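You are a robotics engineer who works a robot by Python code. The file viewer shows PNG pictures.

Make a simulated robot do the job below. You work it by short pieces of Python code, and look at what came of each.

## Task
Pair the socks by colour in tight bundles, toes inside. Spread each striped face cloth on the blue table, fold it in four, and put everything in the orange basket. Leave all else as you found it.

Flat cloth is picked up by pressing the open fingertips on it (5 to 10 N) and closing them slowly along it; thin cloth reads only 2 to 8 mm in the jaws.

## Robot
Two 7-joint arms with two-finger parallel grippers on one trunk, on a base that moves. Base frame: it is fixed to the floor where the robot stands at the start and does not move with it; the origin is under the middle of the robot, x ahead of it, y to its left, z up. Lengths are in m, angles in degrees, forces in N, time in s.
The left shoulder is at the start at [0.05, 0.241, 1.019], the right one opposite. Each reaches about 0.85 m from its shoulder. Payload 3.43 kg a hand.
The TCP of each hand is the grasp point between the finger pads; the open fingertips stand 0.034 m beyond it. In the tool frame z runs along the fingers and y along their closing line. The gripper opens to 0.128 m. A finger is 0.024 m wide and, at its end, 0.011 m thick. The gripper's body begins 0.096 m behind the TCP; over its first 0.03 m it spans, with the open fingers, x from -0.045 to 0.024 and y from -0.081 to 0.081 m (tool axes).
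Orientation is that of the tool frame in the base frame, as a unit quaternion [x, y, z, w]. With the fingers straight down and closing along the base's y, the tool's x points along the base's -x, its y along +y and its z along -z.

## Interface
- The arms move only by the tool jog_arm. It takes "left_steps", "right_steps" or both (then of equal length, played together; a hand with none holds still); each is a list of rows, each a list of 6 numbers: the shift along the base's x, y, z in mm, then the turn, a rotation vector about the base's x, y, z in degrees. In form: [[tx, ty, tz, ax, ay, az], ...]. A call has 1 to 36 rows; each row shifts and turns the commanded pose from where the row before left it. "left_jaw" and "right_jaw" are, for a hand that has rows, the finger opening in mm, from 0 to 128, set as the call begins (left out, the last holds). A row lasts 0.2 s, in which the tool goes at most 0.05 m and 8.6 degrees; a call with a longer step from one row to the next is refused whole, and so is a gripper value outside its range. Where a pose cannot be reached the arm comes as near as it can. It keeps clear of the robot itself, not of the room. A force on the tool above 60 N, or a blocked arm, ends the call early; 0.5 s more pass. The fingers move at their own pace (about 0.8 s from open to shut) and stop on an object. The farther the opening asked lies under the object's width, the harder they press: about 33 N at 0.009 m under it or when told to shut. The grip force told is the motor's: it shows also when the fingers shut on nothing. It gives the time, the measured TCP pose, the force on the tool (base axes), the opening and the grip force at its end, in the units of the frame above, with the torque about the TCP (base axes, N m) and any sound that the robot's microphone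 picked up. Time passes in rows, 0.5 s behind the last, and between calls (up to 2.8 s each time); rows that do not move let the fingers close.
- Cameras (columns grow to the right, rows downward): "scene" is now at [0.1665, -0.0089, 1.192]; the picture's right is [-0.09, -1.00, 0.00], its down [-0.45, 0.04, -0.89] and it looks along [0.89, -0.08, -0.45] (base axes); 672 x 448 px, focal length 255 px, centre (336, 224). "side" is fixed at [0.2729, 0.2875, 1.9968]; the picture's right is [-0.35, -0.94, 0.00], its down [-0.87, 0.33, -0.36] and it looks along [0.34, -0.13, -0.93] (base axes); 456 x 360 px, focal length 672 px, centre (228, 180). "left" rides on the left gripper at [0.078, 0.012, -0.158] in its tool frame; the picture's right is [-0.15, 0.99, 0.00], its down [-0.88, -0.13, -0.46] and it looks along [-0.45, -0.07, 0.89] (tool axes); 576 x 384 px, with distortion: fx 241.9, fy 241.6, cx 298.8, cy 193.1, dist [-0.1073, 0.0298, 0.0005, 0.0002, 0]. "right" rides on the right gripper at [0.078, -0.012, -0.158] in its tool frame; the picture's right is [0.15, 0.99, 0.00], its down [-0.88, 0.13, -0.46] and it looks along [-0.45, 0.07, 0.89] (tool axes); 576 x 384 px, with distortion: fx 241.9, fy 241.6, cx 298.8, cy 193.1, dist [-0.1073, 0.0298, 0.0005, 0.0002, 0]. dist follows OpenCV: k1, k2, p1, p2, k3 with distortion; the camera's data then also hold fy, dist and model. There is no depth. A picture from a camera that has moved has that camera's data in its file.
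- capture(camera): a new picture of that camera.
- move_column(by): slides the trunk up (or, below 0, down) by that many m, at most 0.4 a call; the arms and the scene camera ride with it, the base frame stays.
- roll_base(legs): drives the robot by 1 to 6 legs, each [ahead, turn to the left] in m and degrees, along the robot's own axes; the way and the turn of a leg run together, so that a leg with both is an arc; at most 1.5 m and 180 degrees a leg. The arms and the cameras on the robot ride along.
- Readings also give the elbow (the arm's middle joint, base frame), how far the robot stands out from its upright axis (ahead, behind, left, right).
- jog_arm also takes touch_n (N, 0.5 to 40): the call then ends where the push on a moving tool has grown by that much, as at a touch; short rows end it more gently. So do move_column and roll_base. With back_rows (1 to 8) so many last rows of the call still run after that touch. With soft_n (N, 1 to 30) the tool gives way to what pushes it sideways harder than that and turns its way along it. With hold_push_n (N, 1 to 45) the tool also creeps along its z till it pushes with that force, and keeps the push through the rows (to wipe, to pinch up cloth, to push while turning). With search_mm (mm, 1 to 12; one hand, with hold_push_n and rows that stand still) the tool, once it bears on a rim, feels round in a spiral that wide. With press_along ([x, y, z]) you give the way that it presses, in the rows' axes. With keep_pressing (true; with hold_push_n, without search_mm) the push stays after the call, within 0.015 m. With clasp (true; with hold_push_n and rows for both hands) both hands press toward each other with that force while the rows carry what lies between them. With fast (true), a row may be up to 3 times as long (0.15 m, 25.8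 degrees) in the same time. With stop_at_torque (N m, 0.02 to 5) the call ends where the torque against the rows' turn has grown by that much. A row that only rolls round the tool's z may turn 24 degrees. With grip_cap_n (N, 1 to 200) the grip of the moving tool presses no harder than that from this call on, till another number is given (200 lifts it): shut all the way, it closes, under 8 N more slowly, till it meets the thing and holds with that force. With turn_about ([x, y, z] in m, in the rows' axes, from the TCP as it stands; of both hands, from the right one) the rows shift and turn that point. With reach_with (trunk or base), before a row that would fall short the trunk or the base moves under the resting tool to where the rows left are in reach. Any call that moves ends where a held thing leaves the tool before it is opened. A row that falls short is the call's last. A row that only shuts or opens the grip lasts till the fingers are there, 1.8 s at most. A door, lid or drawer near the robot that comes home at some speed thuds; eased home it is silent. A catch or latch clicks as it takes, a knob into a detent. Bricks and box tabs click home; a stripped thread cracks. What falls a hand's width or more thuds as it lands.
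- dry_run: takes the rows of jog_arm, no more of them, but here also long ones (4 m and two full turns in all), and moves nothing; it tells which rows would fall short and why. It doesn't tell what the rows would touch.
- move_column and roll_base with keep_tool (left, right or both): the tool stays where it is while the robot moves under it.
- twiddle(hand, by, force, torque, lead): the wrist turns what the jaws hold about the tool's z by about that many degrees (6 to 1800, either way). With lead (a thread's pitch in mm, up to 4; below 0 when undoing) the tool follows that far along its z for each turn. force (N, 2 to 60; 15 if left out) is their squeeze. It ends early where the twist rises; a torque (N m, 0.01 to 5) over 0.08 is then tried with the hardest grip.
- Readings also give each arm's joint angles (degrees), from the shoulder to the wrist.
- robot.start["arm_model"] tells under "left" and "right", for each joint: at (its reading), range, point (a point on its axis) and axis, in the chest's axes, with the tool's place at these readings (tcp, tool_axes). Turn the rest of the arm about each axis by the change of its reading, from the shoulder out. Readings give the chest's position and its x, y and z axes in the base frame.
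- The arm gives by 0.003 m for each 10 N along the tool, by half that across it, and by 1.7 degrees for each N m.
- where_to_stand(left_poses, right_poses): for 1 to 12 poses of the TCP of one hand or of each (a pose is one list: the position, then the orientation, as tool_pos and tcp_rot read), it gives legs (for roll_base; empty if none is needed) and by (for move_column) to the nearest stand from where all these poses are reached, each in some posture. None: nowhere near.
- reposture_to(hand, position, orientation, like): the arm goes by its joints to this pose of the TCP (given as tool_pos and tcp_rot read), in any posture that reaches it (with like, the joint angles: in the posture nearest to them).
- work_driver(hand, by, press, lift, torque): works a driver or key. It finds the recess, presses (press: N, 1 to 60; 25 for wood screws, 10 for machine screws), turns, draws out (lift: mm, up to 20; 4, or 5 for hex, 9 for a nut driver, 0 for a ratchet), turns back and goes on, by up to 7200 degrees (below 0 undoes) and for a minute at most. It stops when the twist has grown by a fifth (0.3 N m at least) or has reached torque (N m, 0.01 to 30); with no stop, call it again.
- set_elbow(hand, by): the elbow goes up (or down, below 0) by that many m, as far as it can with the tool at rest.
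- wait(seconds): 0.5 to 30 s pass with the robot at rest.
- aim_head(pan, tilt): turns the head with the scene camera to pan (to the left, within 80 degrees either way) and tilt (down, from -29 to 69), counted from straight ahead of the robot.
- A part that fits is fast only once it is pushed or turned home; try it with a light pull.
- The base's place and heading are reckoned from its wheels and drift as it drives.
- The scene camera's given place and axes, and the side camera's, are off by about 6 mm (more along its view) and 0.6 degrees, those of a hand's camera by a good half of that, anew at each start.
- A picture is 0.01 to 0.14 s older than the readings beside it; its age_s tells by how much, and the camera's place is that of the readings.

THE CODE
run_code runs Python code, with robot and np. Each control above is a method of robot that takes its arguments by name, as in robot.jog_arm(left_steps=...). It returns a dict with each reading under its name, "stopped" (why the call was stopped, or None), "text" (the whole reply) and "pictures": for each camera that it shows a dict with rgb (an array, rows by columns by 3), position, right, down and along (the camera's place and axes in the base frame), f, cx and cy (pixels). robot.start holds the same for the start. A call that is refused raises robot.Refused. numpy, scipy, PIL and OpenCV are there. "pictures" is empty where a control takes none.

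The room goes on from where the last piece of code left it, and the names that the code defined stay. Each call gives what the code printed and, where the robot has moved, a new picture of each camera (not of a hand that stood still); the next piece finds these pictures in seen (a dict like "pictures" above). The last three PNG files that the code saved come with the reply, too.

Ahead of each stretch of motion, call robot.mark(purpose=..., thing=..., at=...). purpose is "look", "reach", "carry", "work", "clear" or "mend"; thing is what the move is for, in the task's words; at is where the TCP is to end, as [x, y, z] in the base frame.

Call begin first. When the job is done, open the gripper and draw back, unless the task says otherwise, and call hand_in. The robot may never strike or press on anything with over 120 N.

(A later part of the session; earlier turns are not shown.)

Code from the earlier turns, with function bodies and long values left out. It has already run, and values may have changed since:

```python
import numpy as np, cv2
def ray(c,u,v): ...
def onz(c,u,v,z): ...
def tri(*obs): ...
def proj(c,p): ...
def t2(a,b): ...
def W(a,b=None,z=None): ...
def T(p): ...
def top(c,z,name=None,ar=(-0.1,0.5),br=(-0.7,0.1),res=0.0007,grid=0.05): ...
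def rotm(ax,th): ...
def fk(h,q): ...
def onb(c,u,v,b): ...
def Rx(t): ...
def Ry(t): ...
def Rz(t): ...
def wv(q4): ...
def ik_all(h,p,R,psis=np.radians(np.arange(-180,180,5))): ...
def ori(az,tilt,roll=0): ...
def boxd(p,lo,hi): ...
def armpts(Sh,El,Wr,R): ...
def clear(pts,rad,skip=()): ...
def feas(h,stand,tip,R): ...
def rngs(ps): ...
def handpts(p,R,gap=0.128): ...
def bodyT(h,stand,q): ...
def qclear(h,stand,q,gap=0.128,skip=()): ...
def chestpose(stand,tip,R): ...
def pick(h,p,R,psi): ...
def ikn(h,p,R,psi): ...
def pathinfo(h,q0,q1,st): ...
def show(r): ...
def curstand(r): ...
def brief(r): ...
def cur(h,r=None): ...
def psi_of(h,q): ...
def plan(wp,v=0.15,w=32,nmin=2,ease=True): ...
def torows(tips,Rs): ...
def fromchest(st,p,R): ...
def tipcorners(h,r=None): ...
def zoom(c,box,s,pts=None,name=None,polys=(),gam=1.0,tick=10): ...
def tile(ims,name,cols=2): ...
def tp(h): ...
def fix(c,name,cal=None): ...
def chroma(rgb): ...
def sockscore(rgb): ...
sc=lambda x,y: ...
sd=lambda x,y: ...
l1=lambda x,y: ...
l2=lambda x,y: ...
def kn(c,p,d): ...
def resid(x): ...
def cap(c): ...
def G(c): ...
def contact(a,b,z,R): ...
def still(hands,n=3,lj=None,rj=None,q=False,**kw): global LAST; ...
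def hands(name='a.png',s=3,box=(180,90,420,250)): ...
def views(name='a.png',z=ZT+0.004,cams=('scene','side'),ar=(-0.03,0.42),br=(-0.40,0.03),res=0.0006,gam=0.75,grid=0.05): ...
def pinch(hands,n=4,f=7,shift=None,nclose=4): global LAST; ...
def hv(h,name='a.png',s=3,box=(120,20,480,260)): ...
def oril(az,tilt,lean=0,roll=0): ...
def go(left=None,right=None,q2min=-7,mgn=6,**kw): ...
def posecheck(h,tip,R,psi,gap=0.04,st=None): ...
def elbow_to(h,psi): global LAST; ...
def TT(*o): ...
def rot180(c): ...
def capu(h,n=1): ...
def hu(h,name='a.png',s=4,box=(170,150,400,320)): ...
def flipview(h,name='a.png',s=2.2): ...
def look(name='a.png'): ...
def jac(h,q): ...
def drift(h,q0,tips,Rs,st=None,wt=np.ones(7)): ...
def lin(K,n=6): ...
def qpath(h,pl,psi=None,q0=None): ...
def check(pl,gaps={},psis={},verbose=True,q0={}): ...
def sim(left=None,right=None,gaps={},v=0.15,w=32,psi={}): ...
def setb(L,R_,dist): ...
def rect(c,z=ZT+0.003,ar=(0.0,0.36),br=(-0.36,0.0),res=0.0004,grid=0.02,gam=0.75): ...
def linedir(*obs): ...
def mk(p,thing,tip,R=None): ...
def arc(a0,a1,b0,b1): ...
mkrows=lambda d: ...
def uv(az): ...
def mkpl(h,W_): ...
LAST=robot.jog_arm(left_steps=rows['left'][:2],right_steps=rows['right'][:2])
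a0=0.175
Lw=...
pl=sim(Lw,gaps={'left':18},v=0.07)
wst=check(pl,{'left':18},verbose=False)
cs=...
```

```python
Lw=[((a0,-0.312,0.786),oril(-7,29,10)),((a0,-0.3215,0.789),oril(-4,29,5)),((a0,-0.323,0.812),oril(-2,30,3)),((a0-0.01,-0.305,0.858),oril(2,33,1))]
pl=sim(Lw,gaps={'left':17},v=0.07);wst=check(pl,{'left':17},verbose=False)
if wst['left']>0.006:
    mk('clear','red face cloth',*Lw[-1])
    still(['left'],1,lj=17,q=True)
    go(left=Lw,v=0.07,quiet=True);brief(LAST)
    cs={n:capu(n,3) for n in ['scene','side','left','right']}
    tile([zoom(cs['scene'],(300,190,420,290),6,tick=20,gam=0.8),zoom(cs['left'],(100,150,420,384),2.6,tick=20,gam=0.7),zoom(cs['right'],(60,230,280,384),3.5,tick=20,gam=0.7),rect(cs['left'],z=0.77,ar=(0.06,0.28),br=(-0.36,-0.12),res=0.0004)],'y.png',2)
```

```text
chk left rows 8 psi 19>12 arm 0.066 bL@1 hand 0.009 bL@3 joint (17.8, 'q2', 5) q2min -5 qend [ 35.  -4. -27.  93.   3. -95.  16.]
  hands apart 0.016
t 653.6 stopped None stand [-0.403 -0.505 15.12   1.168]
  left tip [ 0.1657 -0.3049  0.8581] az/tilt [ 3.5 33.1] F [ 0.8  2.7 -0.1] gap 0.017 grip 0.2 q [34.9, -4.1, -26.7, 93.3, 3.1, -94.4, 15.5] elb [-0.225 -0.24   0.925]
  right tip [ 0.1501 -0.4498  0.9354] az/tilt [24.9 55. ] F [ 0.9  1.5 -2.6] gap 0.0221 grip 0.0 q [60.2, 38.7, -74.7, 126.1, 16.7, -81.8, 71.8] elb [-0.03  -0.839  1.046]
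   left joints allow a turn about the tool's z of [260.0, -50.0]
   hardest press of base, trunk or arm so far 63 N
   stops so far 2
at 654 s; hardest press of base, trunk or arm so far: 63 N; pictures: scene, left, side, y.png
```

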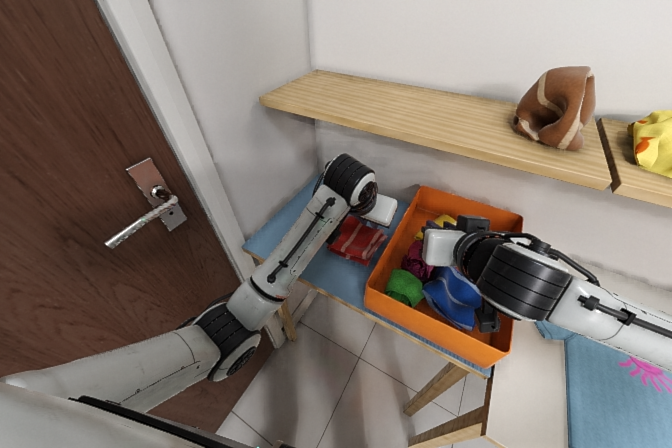

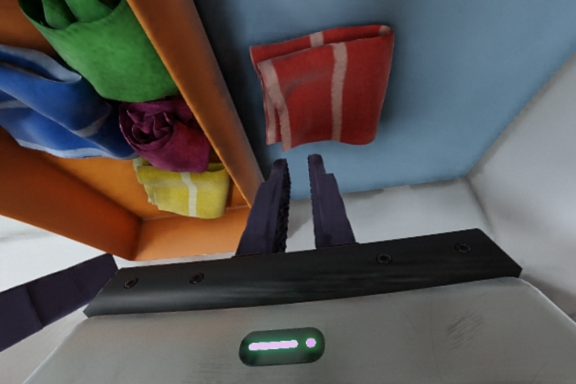

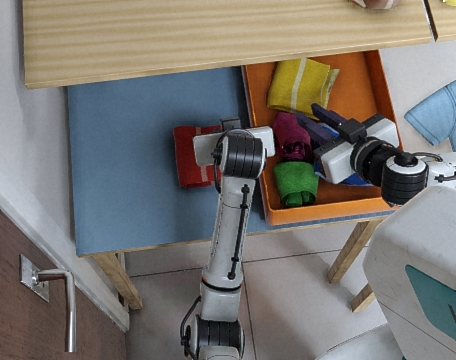

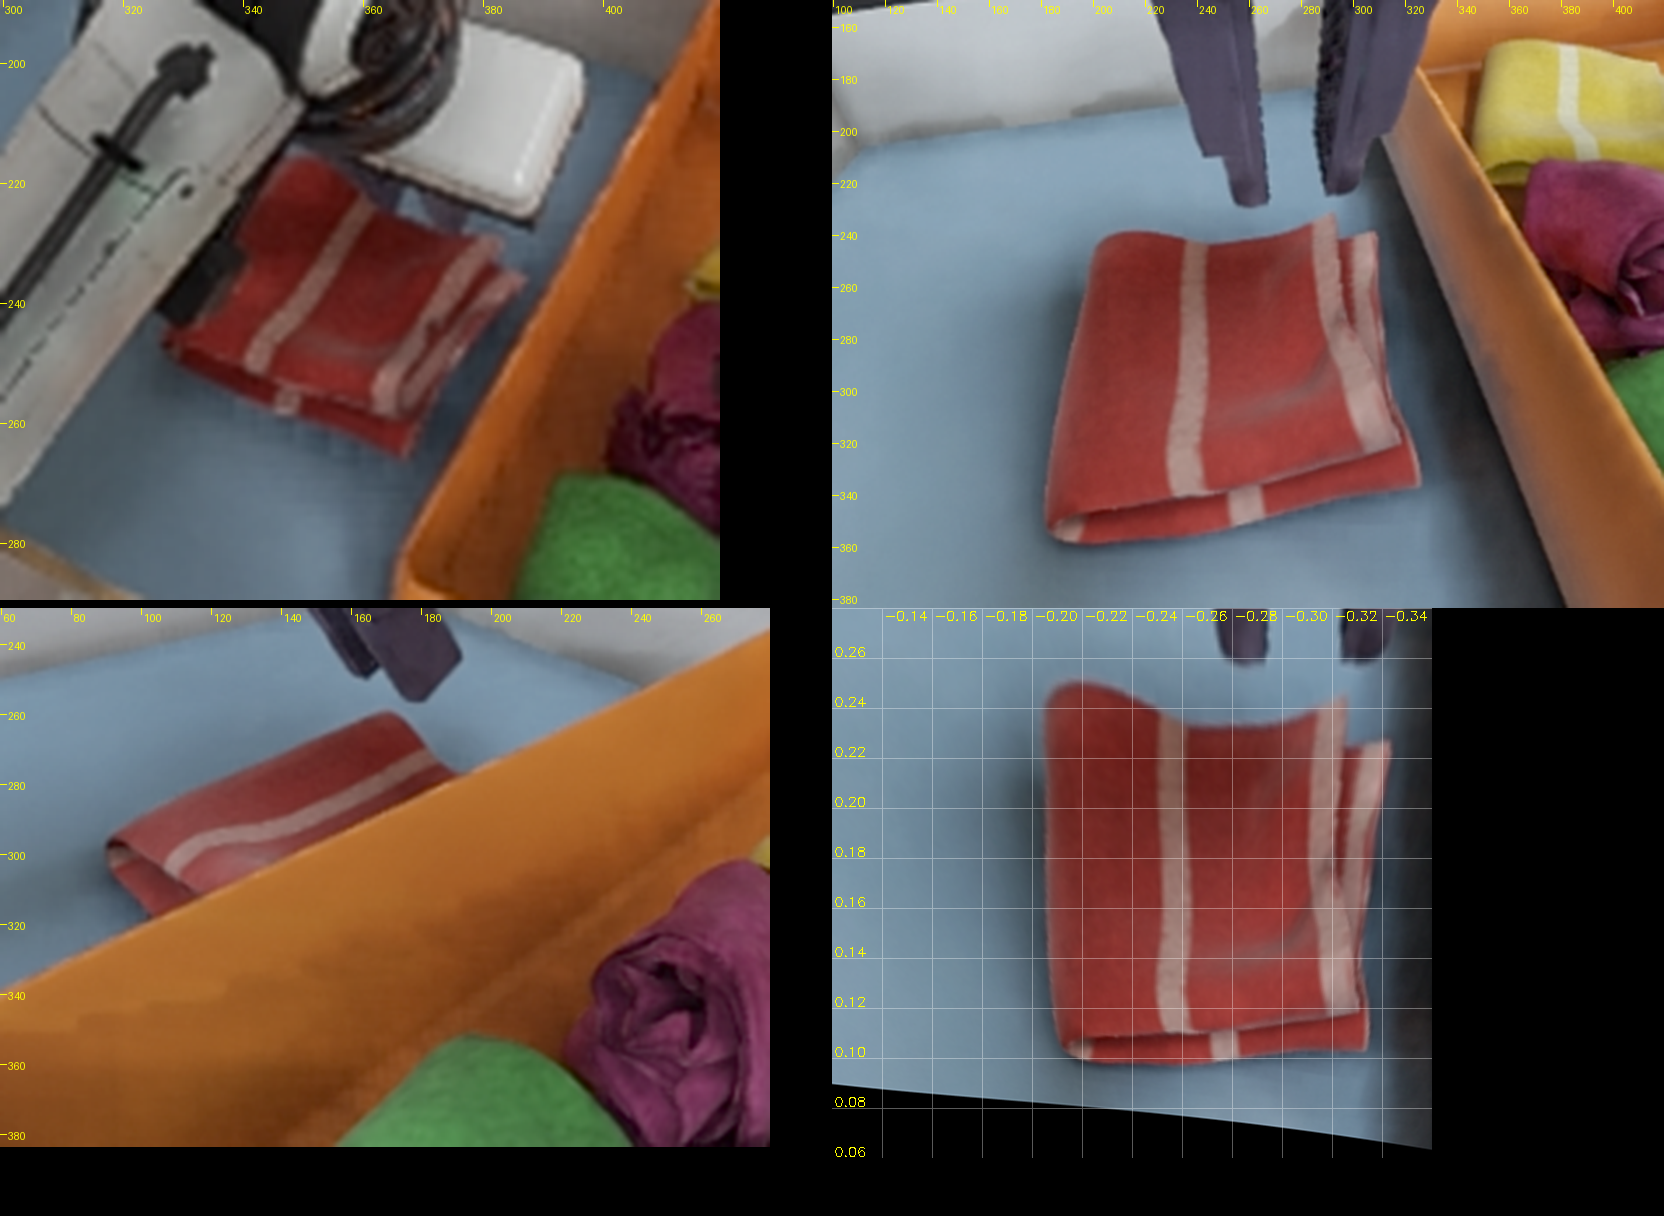

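```python
RR=oril(24,42,-6);pR=contact(0.166,-0.220,0.768,RR);print(pR)
for park,Rp_ in [((0.16,-0.065,0.90),ori(12,55)),((0.19,-0.06,0.88),ori(10,55)),((0.12,-0.07,0.89),ori(12,62)),((0.22,-0.065,0.88),ori(8,60)),((0.10,-0.06,0.85),ori(14,62))]:
    print(park)
    Lw=[((0.165,-0.22,0.875),ori(6,42)),((0.5*(0.165+park[0]),-0.12,0.885),ori(10,52)),(park,Rp_),(park,Rp_)]
    Rw=[((0.15,-0.40,0.93),ori(25,53)),((0.16,-0.31,0.89),oril(24,47,-3)),((0.17,-0.235,0.83),RR),(pR,RR)]
    sim(Lw,Rw,gaps={'left':17,'right':52},v=0.17)
```

```text
[ 0.1728 -0.2162  0.775 ]
(0.16, -0.065, 0.9)
  chk left rows 12 psi 12>19 arm 0.009 handle@11 hand 0.019 wall@10 joint (18.9, 'q2', 0) q2min -4 qend [ 23.  18.  -5. 104.  15. -69.   7.]
  chk right rows 12 psi 72>65 arm 0.087 bL@12 hand 0.043 bL@7 joint (7.2, 'q2', 12) q2min -16 qend [ 61. -16. -84.  48.  18. -65.  65.]
  hands apart 0.011
(0.19, -0.06, 0.88)
  chk left rows 12 psi 12>19 arm 0.001 handle@12 hand 0.010 wall@10 joint (18.9, 'q2', 0) q2min -4 qend [ 26.  17.  -7.  95.  17. -63.   4.]
  chk right rows 12 psi 72>65 arm 0.087 bL@12 hand 0.043 bL@7 joint (7.2, 'q2', 12) q2min -16 qend [ 61. -16. -84.  48.  18. -65.  65.]
  hands apart 0.014
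(0.12, -0.07, 0.89)
  chk left rows 12 psi 12>21 arm 0.013 handle@11 hand 0.026 wall@10 joint (18.9, 'q2', 0) q2min -4 qend [  9.  19.  -2. 114.  14. -59.   8.]
  chk right rows 12 psi 72>65 arm 0.087 bL@12 hand 0.042 bL@7 joint (7.2, 'q2', 12) q2min -16 qend [ 61. -16. -84.  48.  18. -65.  65.]
  hands apart 0.020
(0.22, -0.065, 0.88)
  chk left rows 12 psi 12>19 arm 0.004 handle@11 hand 0.012 wall@10 joint (18.9, 'q2', 0) q2min -4 qend [ 27.  16.  -8.  89.  19. -54.   1.]
  chk right rows 12 psi 72>65 arm 0.087 bL@12 hand 0.042 bL@7 joint (7.2, 'q2', 12) q2min -16 qend [ 61. -16. -84.  48.  18. -65.  65.]
  hands apart 0.013
(0.1, -0.06, 0.85)
  chk left rows 12 psi 12>21 arm 0.012 handle@9 hand 0.021 wall@10 joint (18.9, 'q2', 0) q2min -4 qend [  3.  18.  -1. 112.  12. -52.   8.]
  chk right rows 12 psi 72>65 arm 0.087 bL@12 hand 0.042 bL@7 joint (7.2, 'q2', 12) q2min -16 qend [ 61. -16. -84.  48.  18. -65.  65.]
  hands apart 0.026
at 654 s; hardest press of base, trunk or arm so far: 63 N; pictures: none, as the robot has not moved
```

```python
for RR in [oril(24,42,-6),oril(29,45,-6),oril(26,48,-6)]:
    pR=contact(0.166,-0.220,0.768,RR)
    park,Rp_=(0.095,-0.075,0.855),ori(20,64)
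    Lw=[((0.15,-0.22,0.872),ori(8,44)),((0.12,-0.125,0.87),ori(16,56)),(park,Rp_),(park,Rp_)]
    Rw=[((0.15,-0.40,0.93),ori(25,53)),((0.16,-0.31,0.89),oril(26,48,-3)),((0.17,-0.235,0.83),RR),(pR,RR)]
    sim(Lw,Rw,gaps={'left':17,'right':52},v=0.17)
```

```text
chk left rows 12 psi 12>19 arm 0.050 handle@9 hand 0.023 handle@9 joint (18.9, 'q2', 0) q2min -4 qend [  1.  16.  -6. 115.  -3. -53.  21.]
  chk right rows 12 psi 72>65 arm 0.087 bL@12 hand 0.043 bL@7 joint (7.2, 'q2', 12) q2min -16 qend [ 61. -16. -83.  48.  18. -65.  65.]
  hands apart 0.006
  chk left rows 12 psi 12>19 arm 0.050 handle@9 hand 0.023 handle@9 joint (18.9, 'q2', 0) q2min -4 qend [  1.  16.  -6. 115.  -3. -53.  21.]
  chk right rows 12 psi 72>66 arm 0.071 bL@12 hand 0.028 bF@12 joint (12.0, 'q2', 12) q2min -11 qend [ 60. -11. -85.  55.  16. -63.  65.]
  hands apart 0.012
  chk left rows 12 psi 12>19 arm 0.050 handle@9 hand 0.023 handle@9 joint (18.9, 'q2', 0) q2min -4 qend [  1.  16.  -6. 115.  -3. -53.  21.]
  chk right rows 12 psi 72>66 arm 0.070 bL@12 hand 0.035 bF@11 joint (11.2, 'q2', 12) q2min -12 qend [ 59. -12. -86.  55.  11. -64.  70.]
  hands apart 0.008
at 654 s; hardest press of base, trunk or arm so far: 63 N; pictures: none, as the robot has not moved
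```

```python
RR=oril(26,44,-6);pR=contact(0.166,-0.220,0.768,RR)
park,Rp_=(0.095,-0.072,0.85),ori(16,63)
Lw=[((0.15,-0.21,0.868),ori(7,45)),((0.118,-0.115,0.862),ori(13,57)),(park,Rp_)]
Rw=[((0.15,-0.405,0.93),ori(25,53)),((0.158,-0.32,0.895),oril(26,48,-3)),(pR+np.array([-0.003,-0.008,0.045]),RR)]
pl=sim(Lw+[Lw[-1]],Rw+[(pR,RR)],gaps={'left':17,'right':52},v=0.17);wst=check(pl,{'left':17,'right':52},verbose=False)
if min(wst.values())>0.015:
    mk('reach','red face cloth',pR,RR)
    go(left=Lw,right=Rw,rj=52,v=0.17,quiet=True);brief(LAST)
    cs={n:capu(n,3) for n in ['scene','side','left','right']}
    tile([zoom(cs['left'],(300,130,576,330),3,tick=20,gam=0.7),zoom(cs['right'],(150,170,450,384),2.8,tick=20,gam=0.7,pts=[W([0.166,-0.206,0.772])]),rect(cs['right'],z=0.772,ar=(0.06,0.28),br=(-0.36,-0.12),res=0.0004)],'y.png',2)
```

```text
chk left rows 12 psi 12>22 arm 0.034 handle@9 hand 0.027 handle@9 joint (18.9, 'q2', 0) q2min -4 qend [  1.  18.  -4. 115.   5. -51.  15.]
  chk right rows 12 psi 72>66 arm 0.079 bL@12 hand 0.040 bF@12 joint (9.6, 'q2', 12) q2min -13 qend [ 60. -13. -85.  52.  16. -64.  66.]
  hands apart 0.017
t 656.3 stopped None stand [-0.403 -0.506 15.12   1.168]
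  left tip [ 0.0942 -0.0715  0.8501] az/tilt [16.1 63.1] F [-0.3  0.9  2.8] gap 0.017 grip 0.0 q [0.7, 18.2, -3.9, 114.6, 5.1, -51.3, 15.1] elb [-0.42  -0.162  0.873]
  right tip [ 0.1693 -0.2239  0.8199] az/tilt [19.4 44.2] F [ 1.   0.6 -0.4] gap 0.052 grip 0.1 q [62.8, -10.2, -81.6, 61.4, 18.4, -72.0, 64.2] elb [-0.051 -0.583  1.033]
   left joints allow a turn about the tool's z of [300.0, -50.0]
   right joints allow a turn about the tool's z of [70.0, -220.0]
   hardest press of base, trunk or arm so far 63 N
   stops so far 2
at 656 s; hardest press of base, trunk or arm so far: 63 N; pictures: scene, right, left, side, y.png
```

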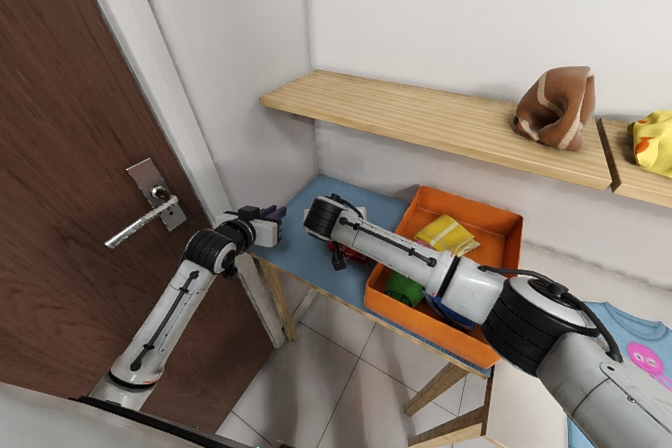

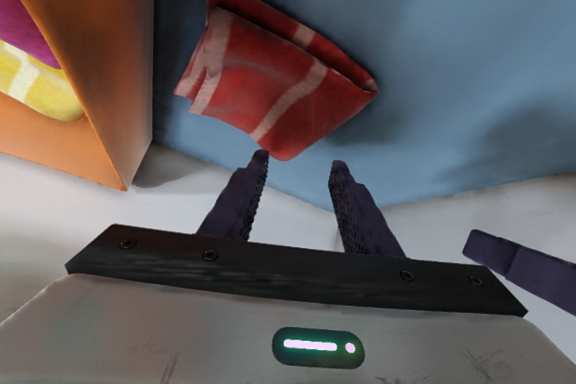

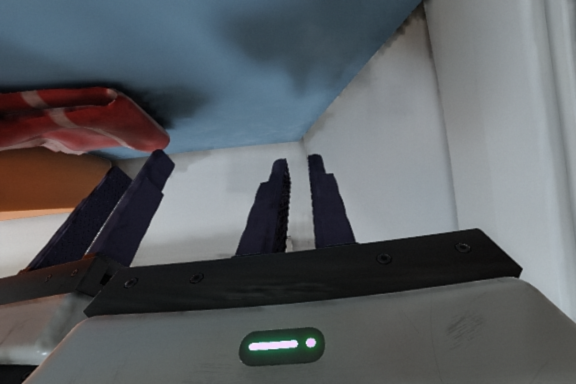

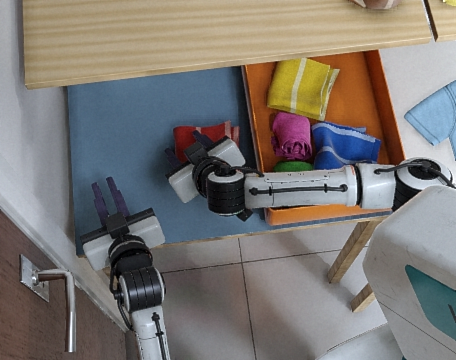

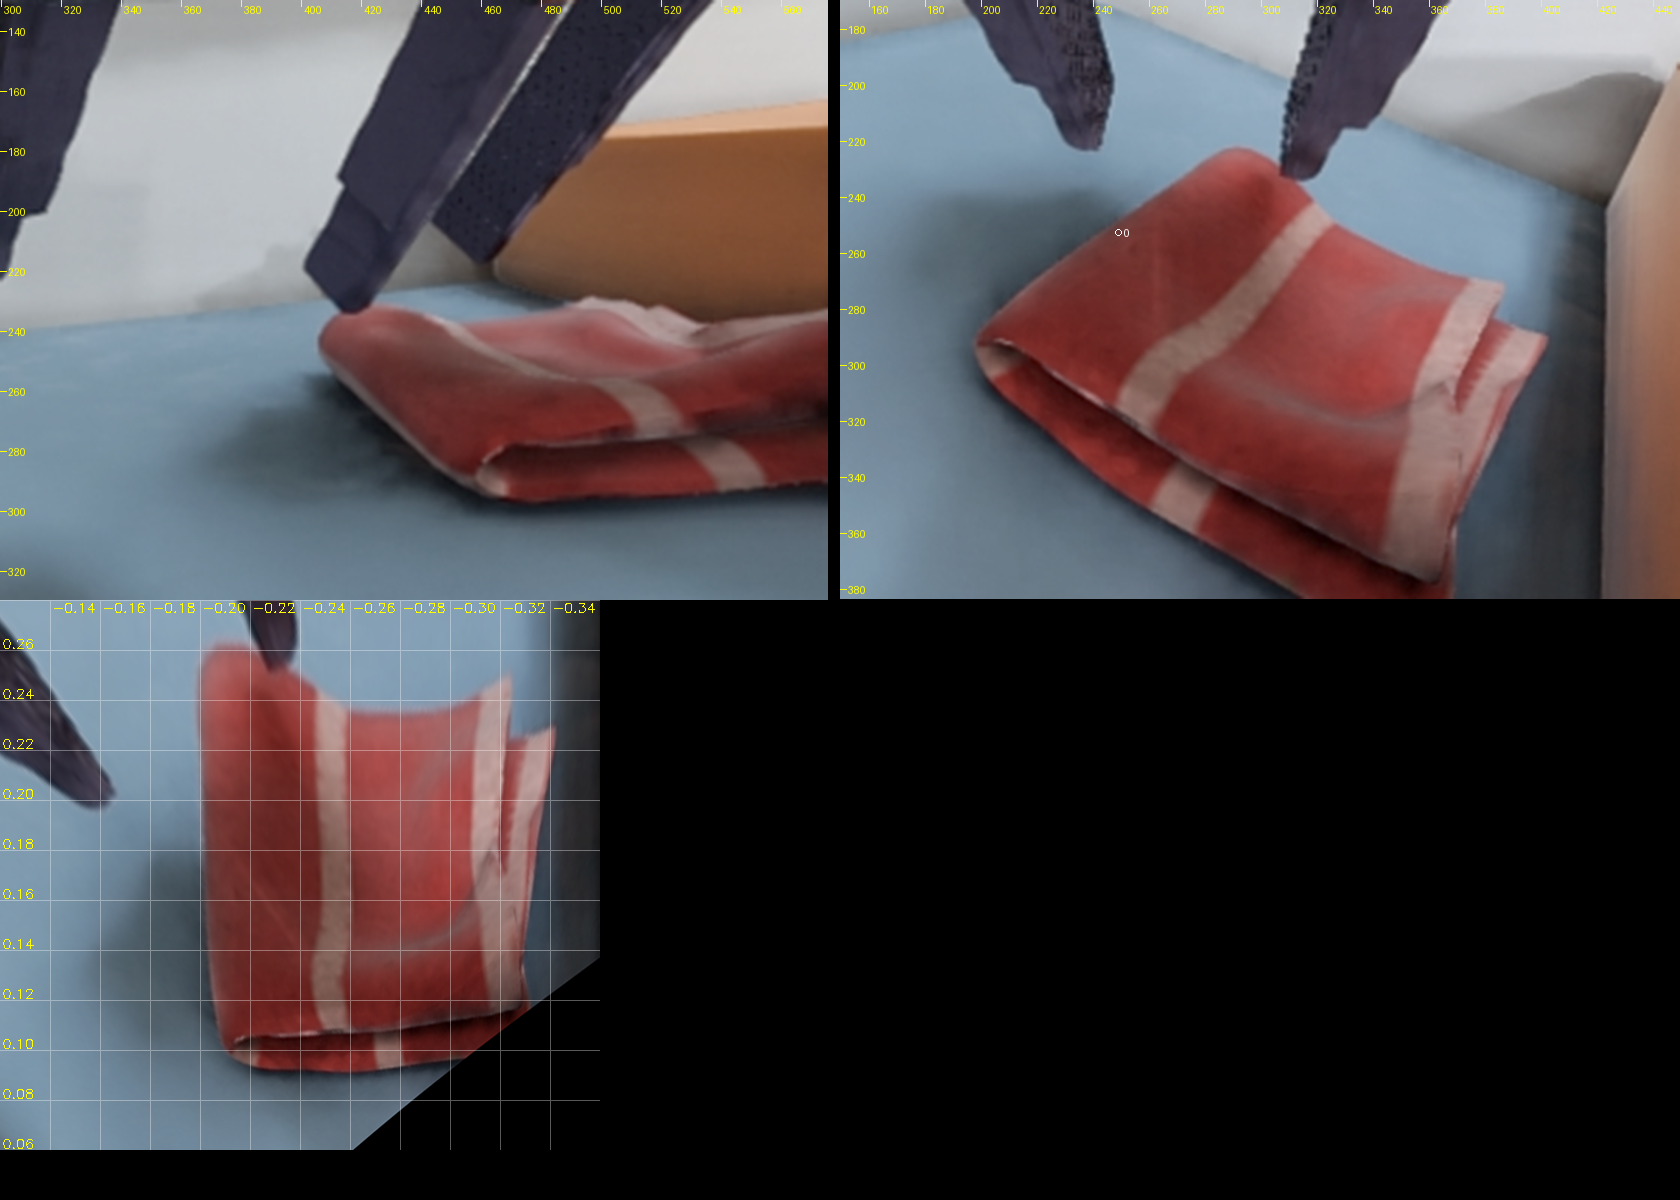

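```python
pR=contact(0.165,-0.2205,0.7695,RR)
go(right=[(pR,RR)],v=0.07,quiet=True)
pinch(['right'],n=4,f=7,shift={'right':-0.006*RR[:,1]*[1,1,0]},nclose=8)
t,_=cur('right')
mk('carry','red face cloth',(0.29,-0.42,0.81),RR)
go(right=[(t+np.array([0,-0.01,0.03]),RR),(np.array([t[0]-0.003,-0.25,0.84]),oril(24,45,-3))],v=0.09,quiet=True);brief(LAST)
cs={n:capu(n,3) for n in ['left','right']}
tile([zoom(cs['left'],(330,130,576,330),3.2,tick=20,gam=0.7),zoom(cs['right'],(150,170,450,384),2.8,tick=20,gam=0.7)],'y.png',2)
```

```text
pressed [('right', array([ 0.1718, -0.216 ,  0.7754]), 6.0)]
t 660.8 stopped None stand [-0.404 -0.506 15.126  1.168]
  left tip [ 0.0938 -0.0716  0.8504] az/tilt [16.1 63.1] F [-0.2  1.   3.1] gap 0.017 grip 0.0 q [0.7, 18.2, -3.9, 114.7, 5.1, -51.3, 15.1] elb [-0.42  -0.162  0.873]
  right tip [ 0.1748 -0.2209  0.7767] az/tilt [20.2 45.1] F [0.8 0.8 7.2] gap 0.0102 grip 23.0 q [58.9, -12.1, -82.9, 53.9, 14.2, -64.8, 65.6] elb [-0.066 -0.577  1.016]
   right joints allow a turn about the tool's z of [40.0, -180.0]
   hardest press of base, trunk or arm so far 63 N
   stops so far 2
t 662.8 stopped None stand [-0.403 -0.505 15.12   1.168]
  left tip [ 0.0942 -0.0714  0.8501] az/tilt [16.1 63.1] F [0.  1.7 2.4] gap 0.017 grip 0.0 q [0.7, 18.2, -3.9, 114.7, 5.1, -51.3, 15.1] elb [-0.42  -0.162  0.873]
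  right tip [ 0.1711 -0.251   0.8359] az/tilt [20.8 44.3] F [ 0.7  0.4 -1.1] gap 0.0095 grip 21.4 q [61.0, -3.6, -77.7, 72.1, 17.1, -75.8, 65.7] elb [-0.04  -0.617  1.023]
   right joints allow a turn about the tool's z of [130.0, -270.0]
   hardest press of base, trunk or arm so far 63 N
   stops so far 2
at 663 s; hardest press of base, trunk or arm so far: 63 N; pictures: scene, right, side, y.png
```

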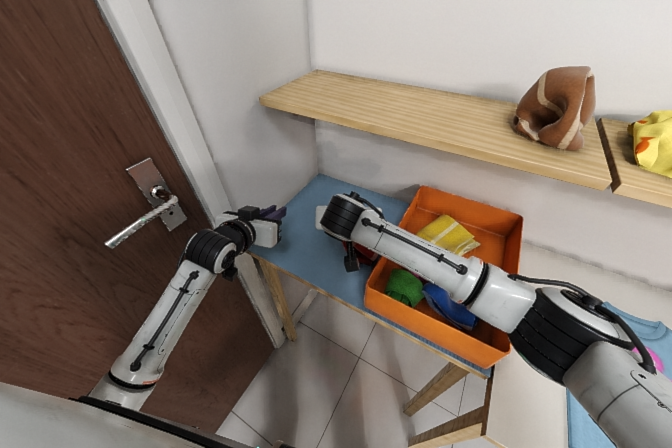

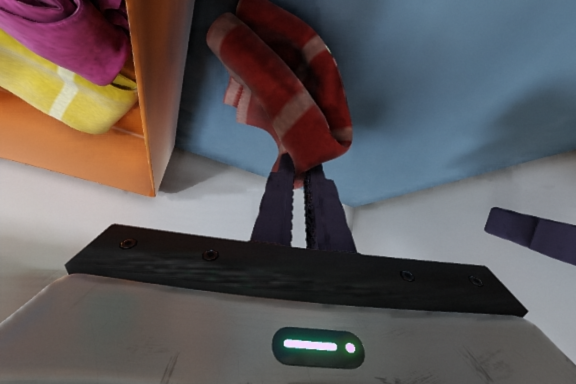

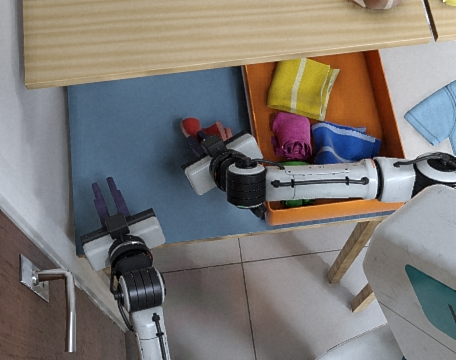

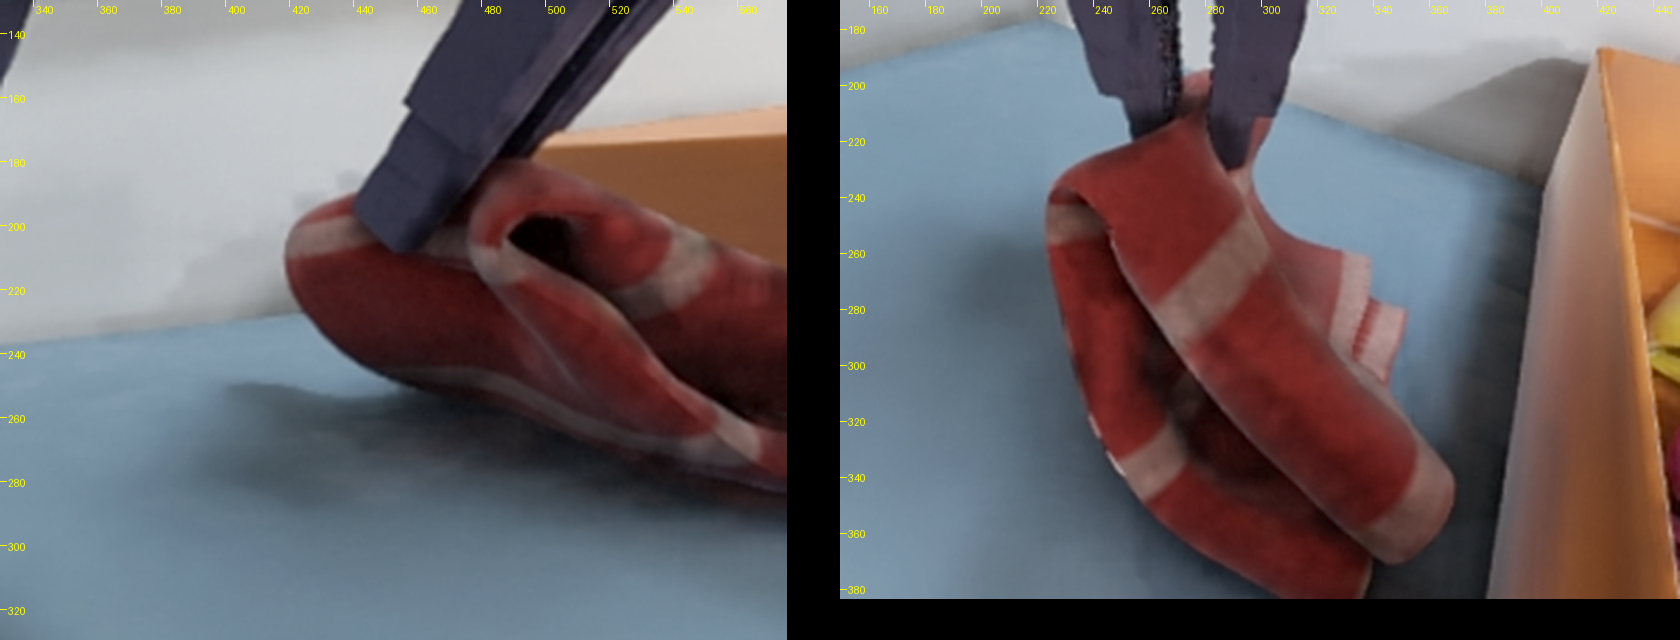

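```python
Rw=[((0.168,-0.29,0.915),ori(22,48)),((0.165,-0.345,0.985),ori(20,53)),((0.172,-0.46,0.99),ori(15,57)),((0.22,-0.525,0.962),ori(10,62)),((0.268,-0.535,0.932),ori(8,63))]
Rw2=[((0.28,-0.505,0.89),ori(8,59)),((0.295,-0.46,0.845),ori(8,53)),((0.305,-0.425,0.808),ori(8,48))]
sim(None,Rw,v=0.16);sim(None,Rw+Rw2,v=0.16);
cs={n:capu(n,4) for n in ['side']}
rect(cs['side'],z=0.785,ar=(0.0,0.40),br=(-0.66,-0.34),res=0.0005).save('y.png')
```

```text
chk right rows 15 psi 62>71 arm 0.050 shelf@15 hand 0.030 shelf@14 joint (18.2, 'q4', 11) q2min -4 qend [ 55.  42. -69. 112.   5. -76.  76.]
  hands apart 0.045
  chk right rows 20 psi 62>65 arm 0.050 shelf@14 hand 0.028 shelf@13 joint (18.3, 'q4', 11) q2min -4 qend [ 58.  16. -72.  73.  14. -66.  70.]
  hands apart 0.045
at 663 s; hardest press of base, trunk or arm so far: 63 N; pictures: y.png
```

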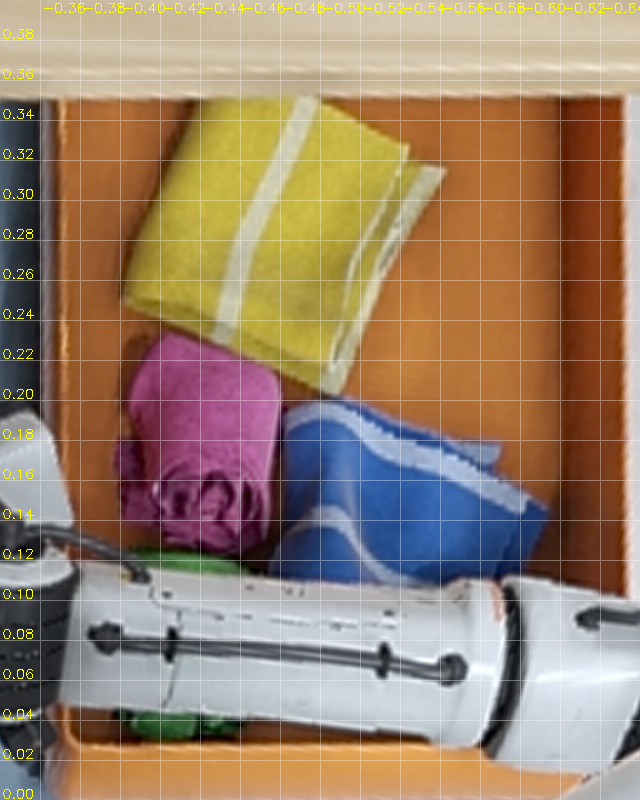

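```python
Rw=[((0.168,-0.29,0.915),ori(22,48)),((0.165,-0.345,0.985),ori(20,53)),((0.172,-0.46,0.99),ori(16,57)),((0.22,-0.535,0.96),ori(13,62)),((0.27,-0.553,0.915),ori(12,61))]
Rw2=[((0.277,-0.53,0.875),ori(12,57)),((0.285,-0.495,0.835),ori(12,52)),((0.292,-0.465,0.80),ori(12,47))]
sim(None,Rw+Rw2,v=0.16)
mk('carry','red face cloth',*Rw2[-1])
go(right=Rw,v=0.16,hold=1)
cs={n:capu(n,3) for n in ['scene','side','right']}
tile([zoom(cs['scene'],(400,150,560,320),4.4,tick=20,gam=0.7),zoom(cs['right'],(150,170,450,384),2.8,tick=20,gam=0.7),rect(cs['side'],z=0.785,ar=(0.1,0.40),br=(-0.66,-0.34),res=0.0005)],'y.png',2)
```

```text
chk right rows 20 psi 62>68 arm 0.051 shelf@14 hand 0.030 shelf@13 joint (17.2, 'q4', 11) q2min -4 qend [ 55.  26. -72.  83.  17. -64.  67.]
  hands apart 0.045
  chk right rows 16 psi 62>73 arm 0.052 shelf@16 hand 0.029 shelf@14 joint (17.3, 'q4', 11) q2min -4 qend [ 53.  47. -68. 112.   8. -68.  73.]
  hands apart 0.045
t 667.0 stopped None stand [-0.403 -0.505 15.12   1.169]
  left tip [ 0.0942 -0.0714  0.85  ] az/tilt [16.1 63.1] F [-1.   2.6  2.6] gap 0.017 grip 0.1 q [0.6, 18.1, -3.9, 114.6, 5.1, -51.2, 15.1] elb [-0.42  -0.162  0.874]
  right tip [ 0.2699 -0.5519  0.9149] az/tilt [12.1 61.1] F [-0.4  0.6 -1.6] gap 0.0088 grip 23.1 q [52.9, 47.4, -68.1, 112.1, 8.0, -67.5, 73.3] elb [-0.059 -0.886  1.04 ]
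   right joints allow a turn about the tool's z of [170.0, -300.0]
   hardest press of base, trunk or arm so far 63 N
   stops so far 2
  psi [22, 74]
at 668 s; hardest press of base, trunk or arm so far: 63 N; pictures: scene, right, side, y.png
```

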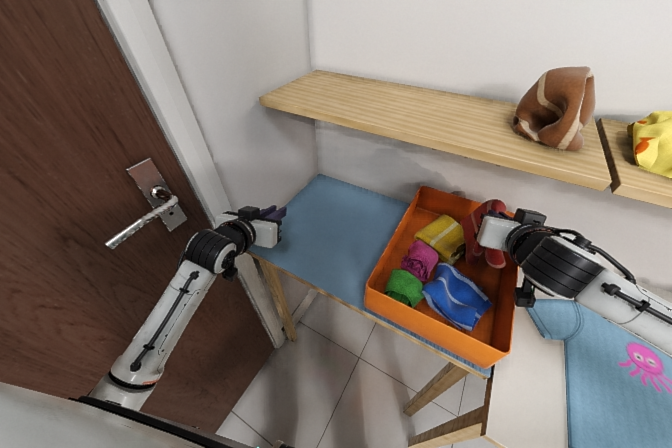

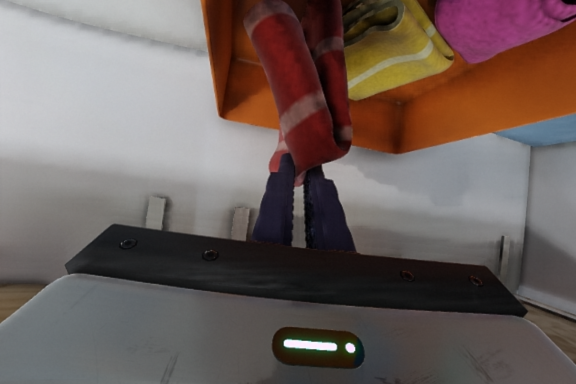

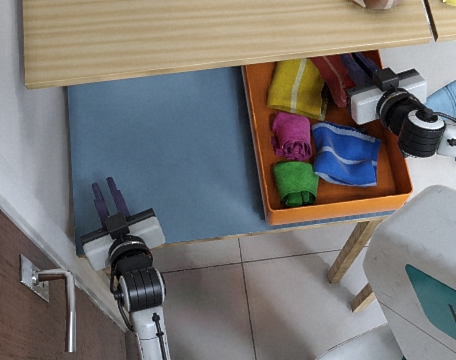

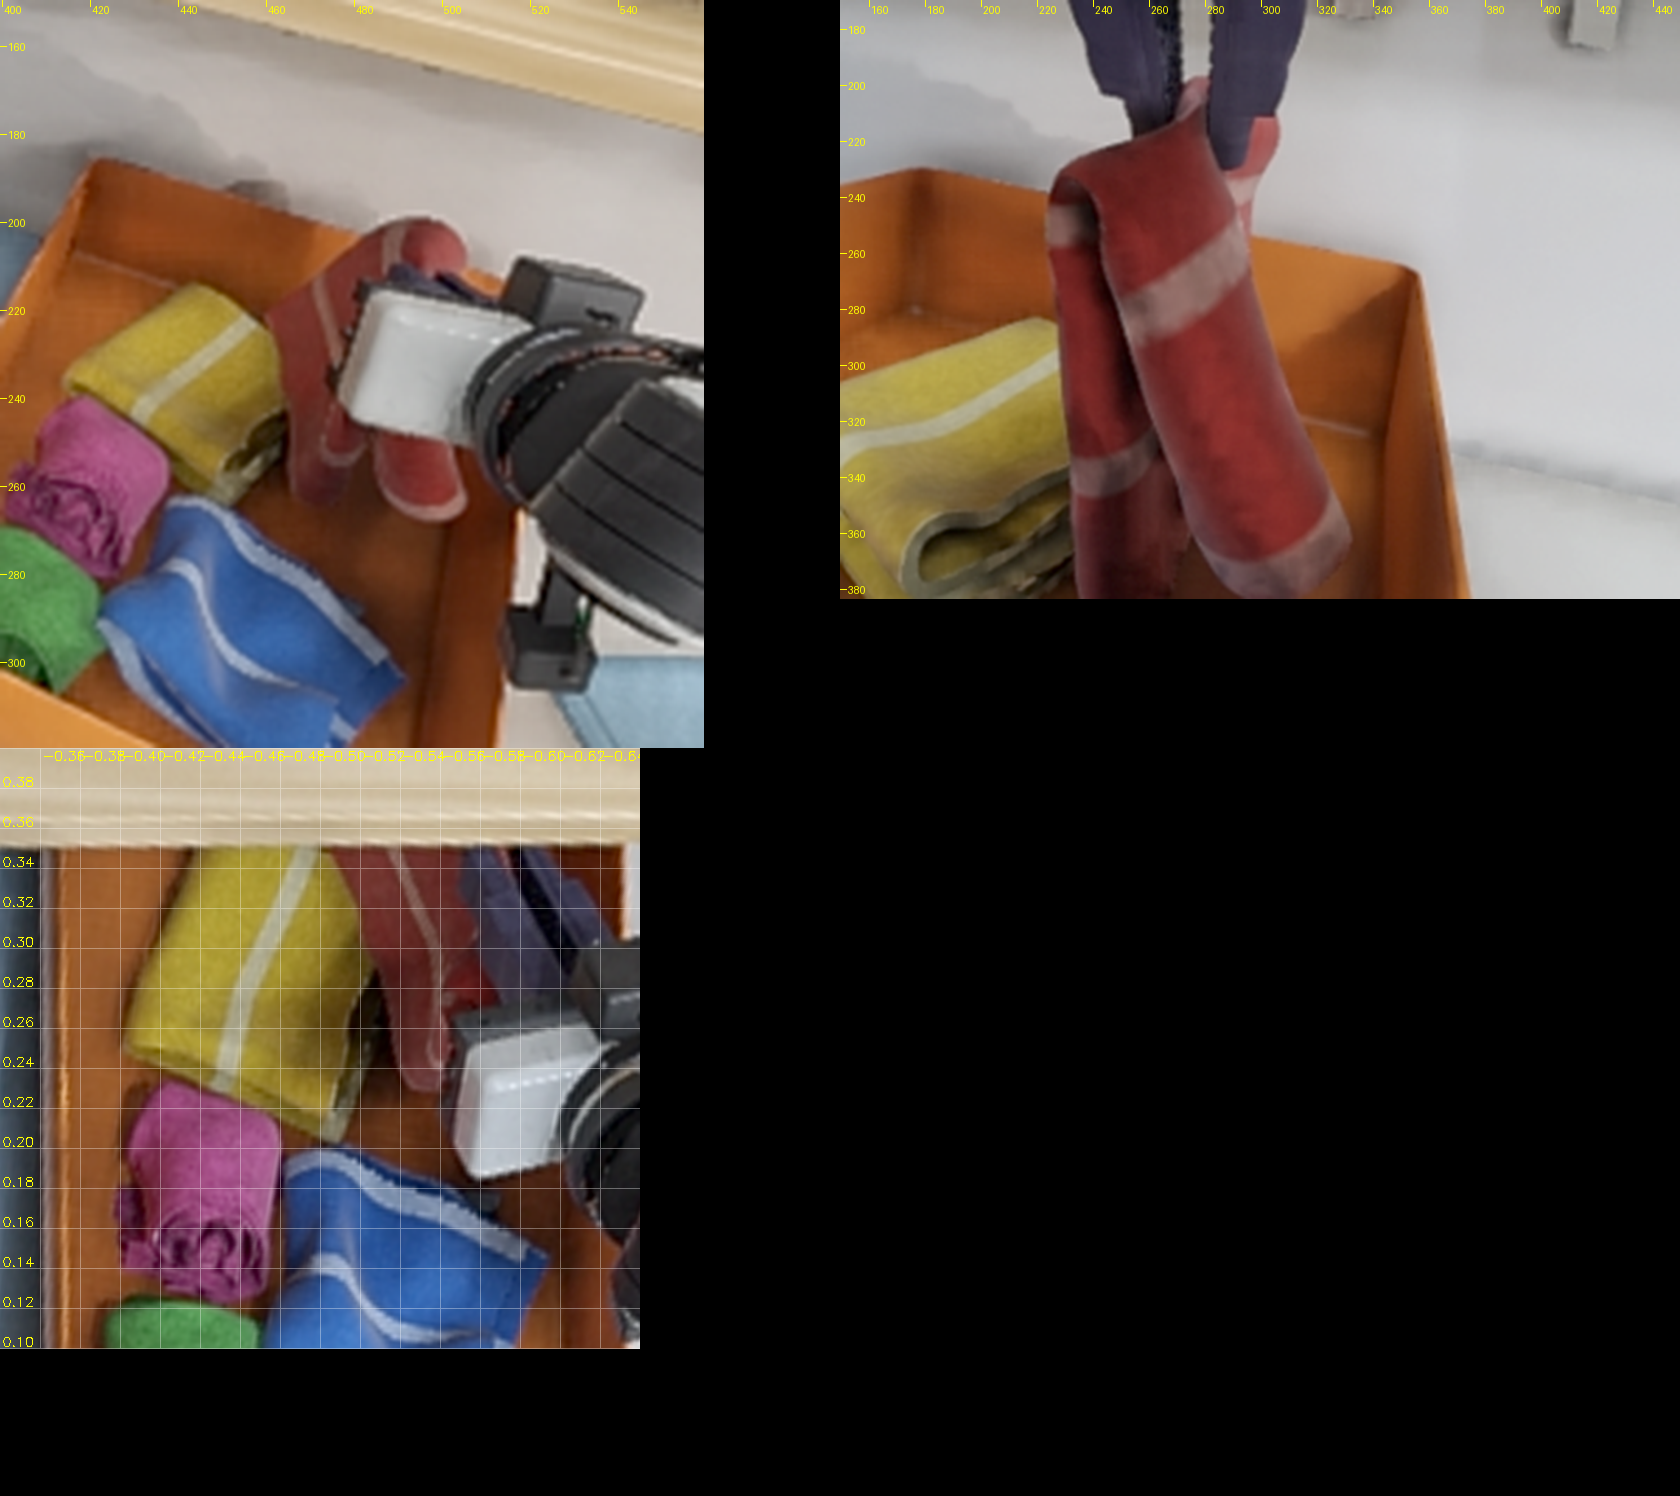

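```python
cs={n:capu(n,6) for n in ['scene','side','right']}
tile([zoom(cs['scene'],(445,190,520,275),10,tick=5,gam=0.6),zoom(cs['side'],(295,45,375,120),10,tick=5,gam=0.6)],'y.png',2)
for u,v in [(460,222),(470,264),(498,267)]: print([T(onz(cs['scene'],u,v,z)).round(3) for z in (0.78,0.80,0.82,0.84)])
print(T(cs['scene']['position']),T(cs['side']['position']))
```

```text
[array([ 0.37 , -0.503,  0.78 ]), array([ 0.346, -0.501,  0.8  ]), array([ 0.323, -0.499,  0.82 ]), array([ 0.299, -0.497,  0.84 ])]
[array([ 0.23 , -0.555,  0.78 ]), array([ 0.212, -0.551,  0.8  ]), array([ 0.193, -0.547,  0.82 ]), array([ 0.175, -0.543,  0.84 ])]
[array([ 0.255, -0.617,  0.78 ]), array([ 0.236, -0.611,  0.8  ]), array([ 0.217, -0.605,  0.82 ]), array([ 0.197, -0.598,  0.84 ])]
[-0.2589 -0.4499  1.3109] [-0.3631 -0.2427  2.0045]
at 668 s; hardest press of base, trunk or arm so far: 63 N; pictures: y.png
```

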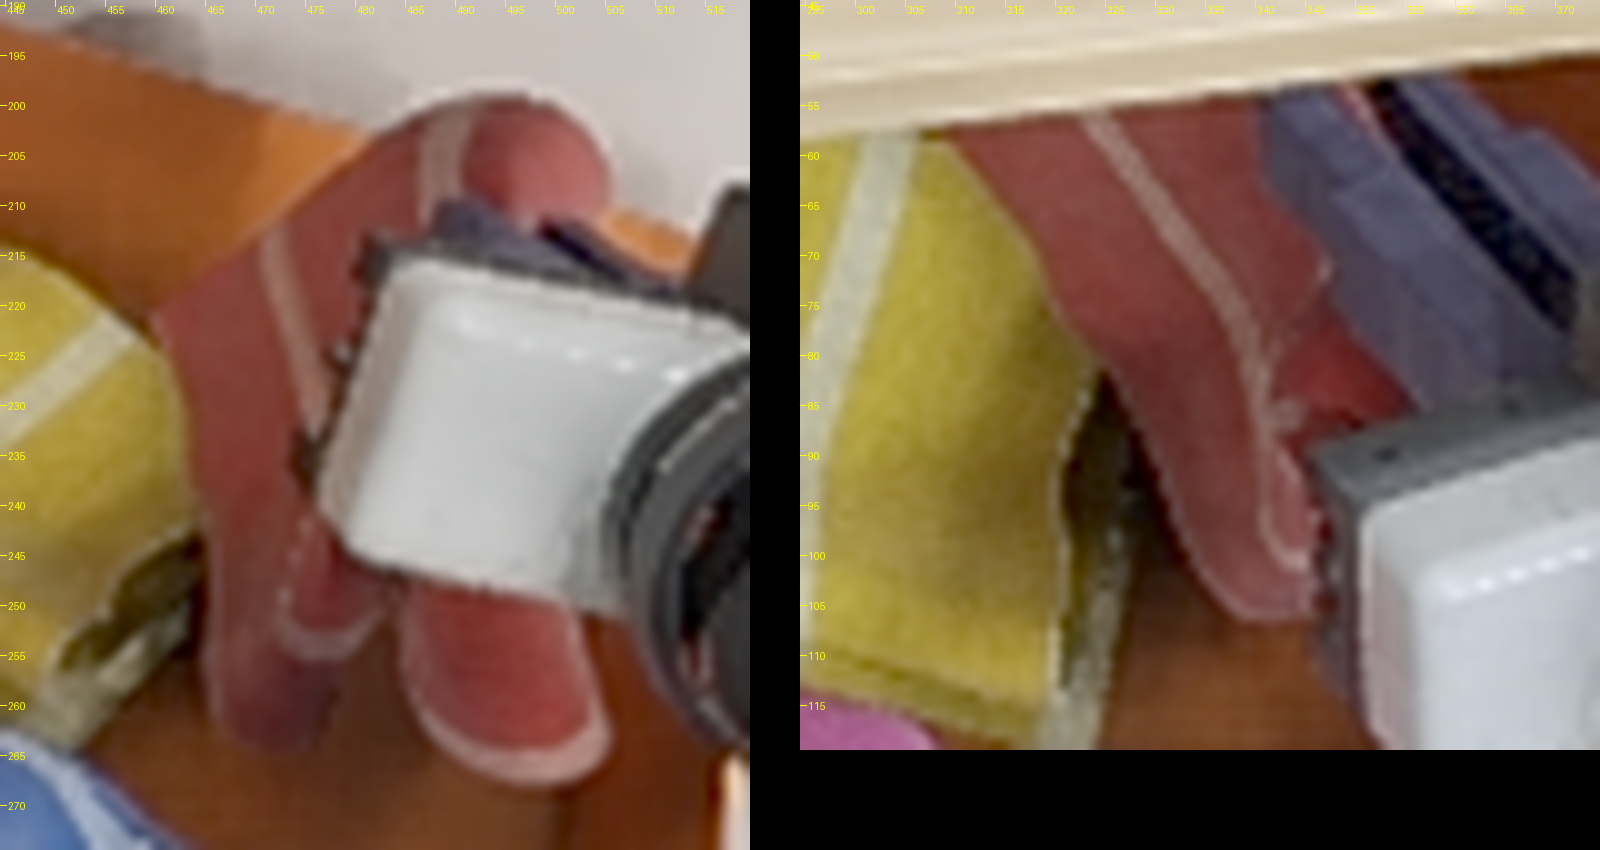

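```python
Rw=[((0.273,-0.53,0.903),oril(11,60,-7)),((0.281,-0.487,0.895),oril(10,58,-15))]
Rw2=[((0.293,-0.455,0.86),oril(10,54,-18)),((0.303,-0.42,0.822),oril(10,49,-18))]
sim(None,Rw+Rw2,v=0.1)
go(right=Rw,v=0.09,quiet=True);brief(LAST)
cs={n:capu(n,4) for n in ['scene','side','right']}
tile([zoom(cs['scene'],(405,180,525,290),6.5,tick=10,gam=0.6),zoom(cs['right'],(150,170,450,384),2.8,tick=20,gam=0.6),zoom(cs['side'],(255,45,385,150),6,tick=10,gam=0.6)],'y.png',2)
```

```text
chk right rows 10 psi 74>66 arm 0.052 shelf@0 hand 0.021 bL@10 joint (31.1, 'q2', 10) q2min 8 qend [ 61.   8. -76.  66.   9. -76.  61.]
  hands apart 0.186
t 669.6 stopped None stand [-0.403 -0.506 15.12   1.168]
  left tip [ 0.0942 -0.0714  0.85  ] az/tilt [16.1 63.1] F [1.2 1.3 2.9] gap 0.017 grip 0.2 q [0.7, 18.2, -3.9, 114.7, 5.1, -51.3, 15.1] elb [-0.42  -0.162  0.873]
  right tip [ 0.2818 -0.488   0.8944] az/tilt [ 0.7 59. ] F [-0.2  2.6 -0.9] gap 0.0088 grip 22.5 q [59.7, 27.7, -75.3, 96.5, 5.3, -82.0, 64.8] elb [-0.02  -0.784  1.029]
   right joints allow a turn about the tool's z of [160.0, -290.0]
   hardest press of base, trunk or arm so far 63 N
   stops so far 2
at 670 s; hardest press of base, trunk or arm so far: 63 N; pictures: scene, right, side, y.png
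```

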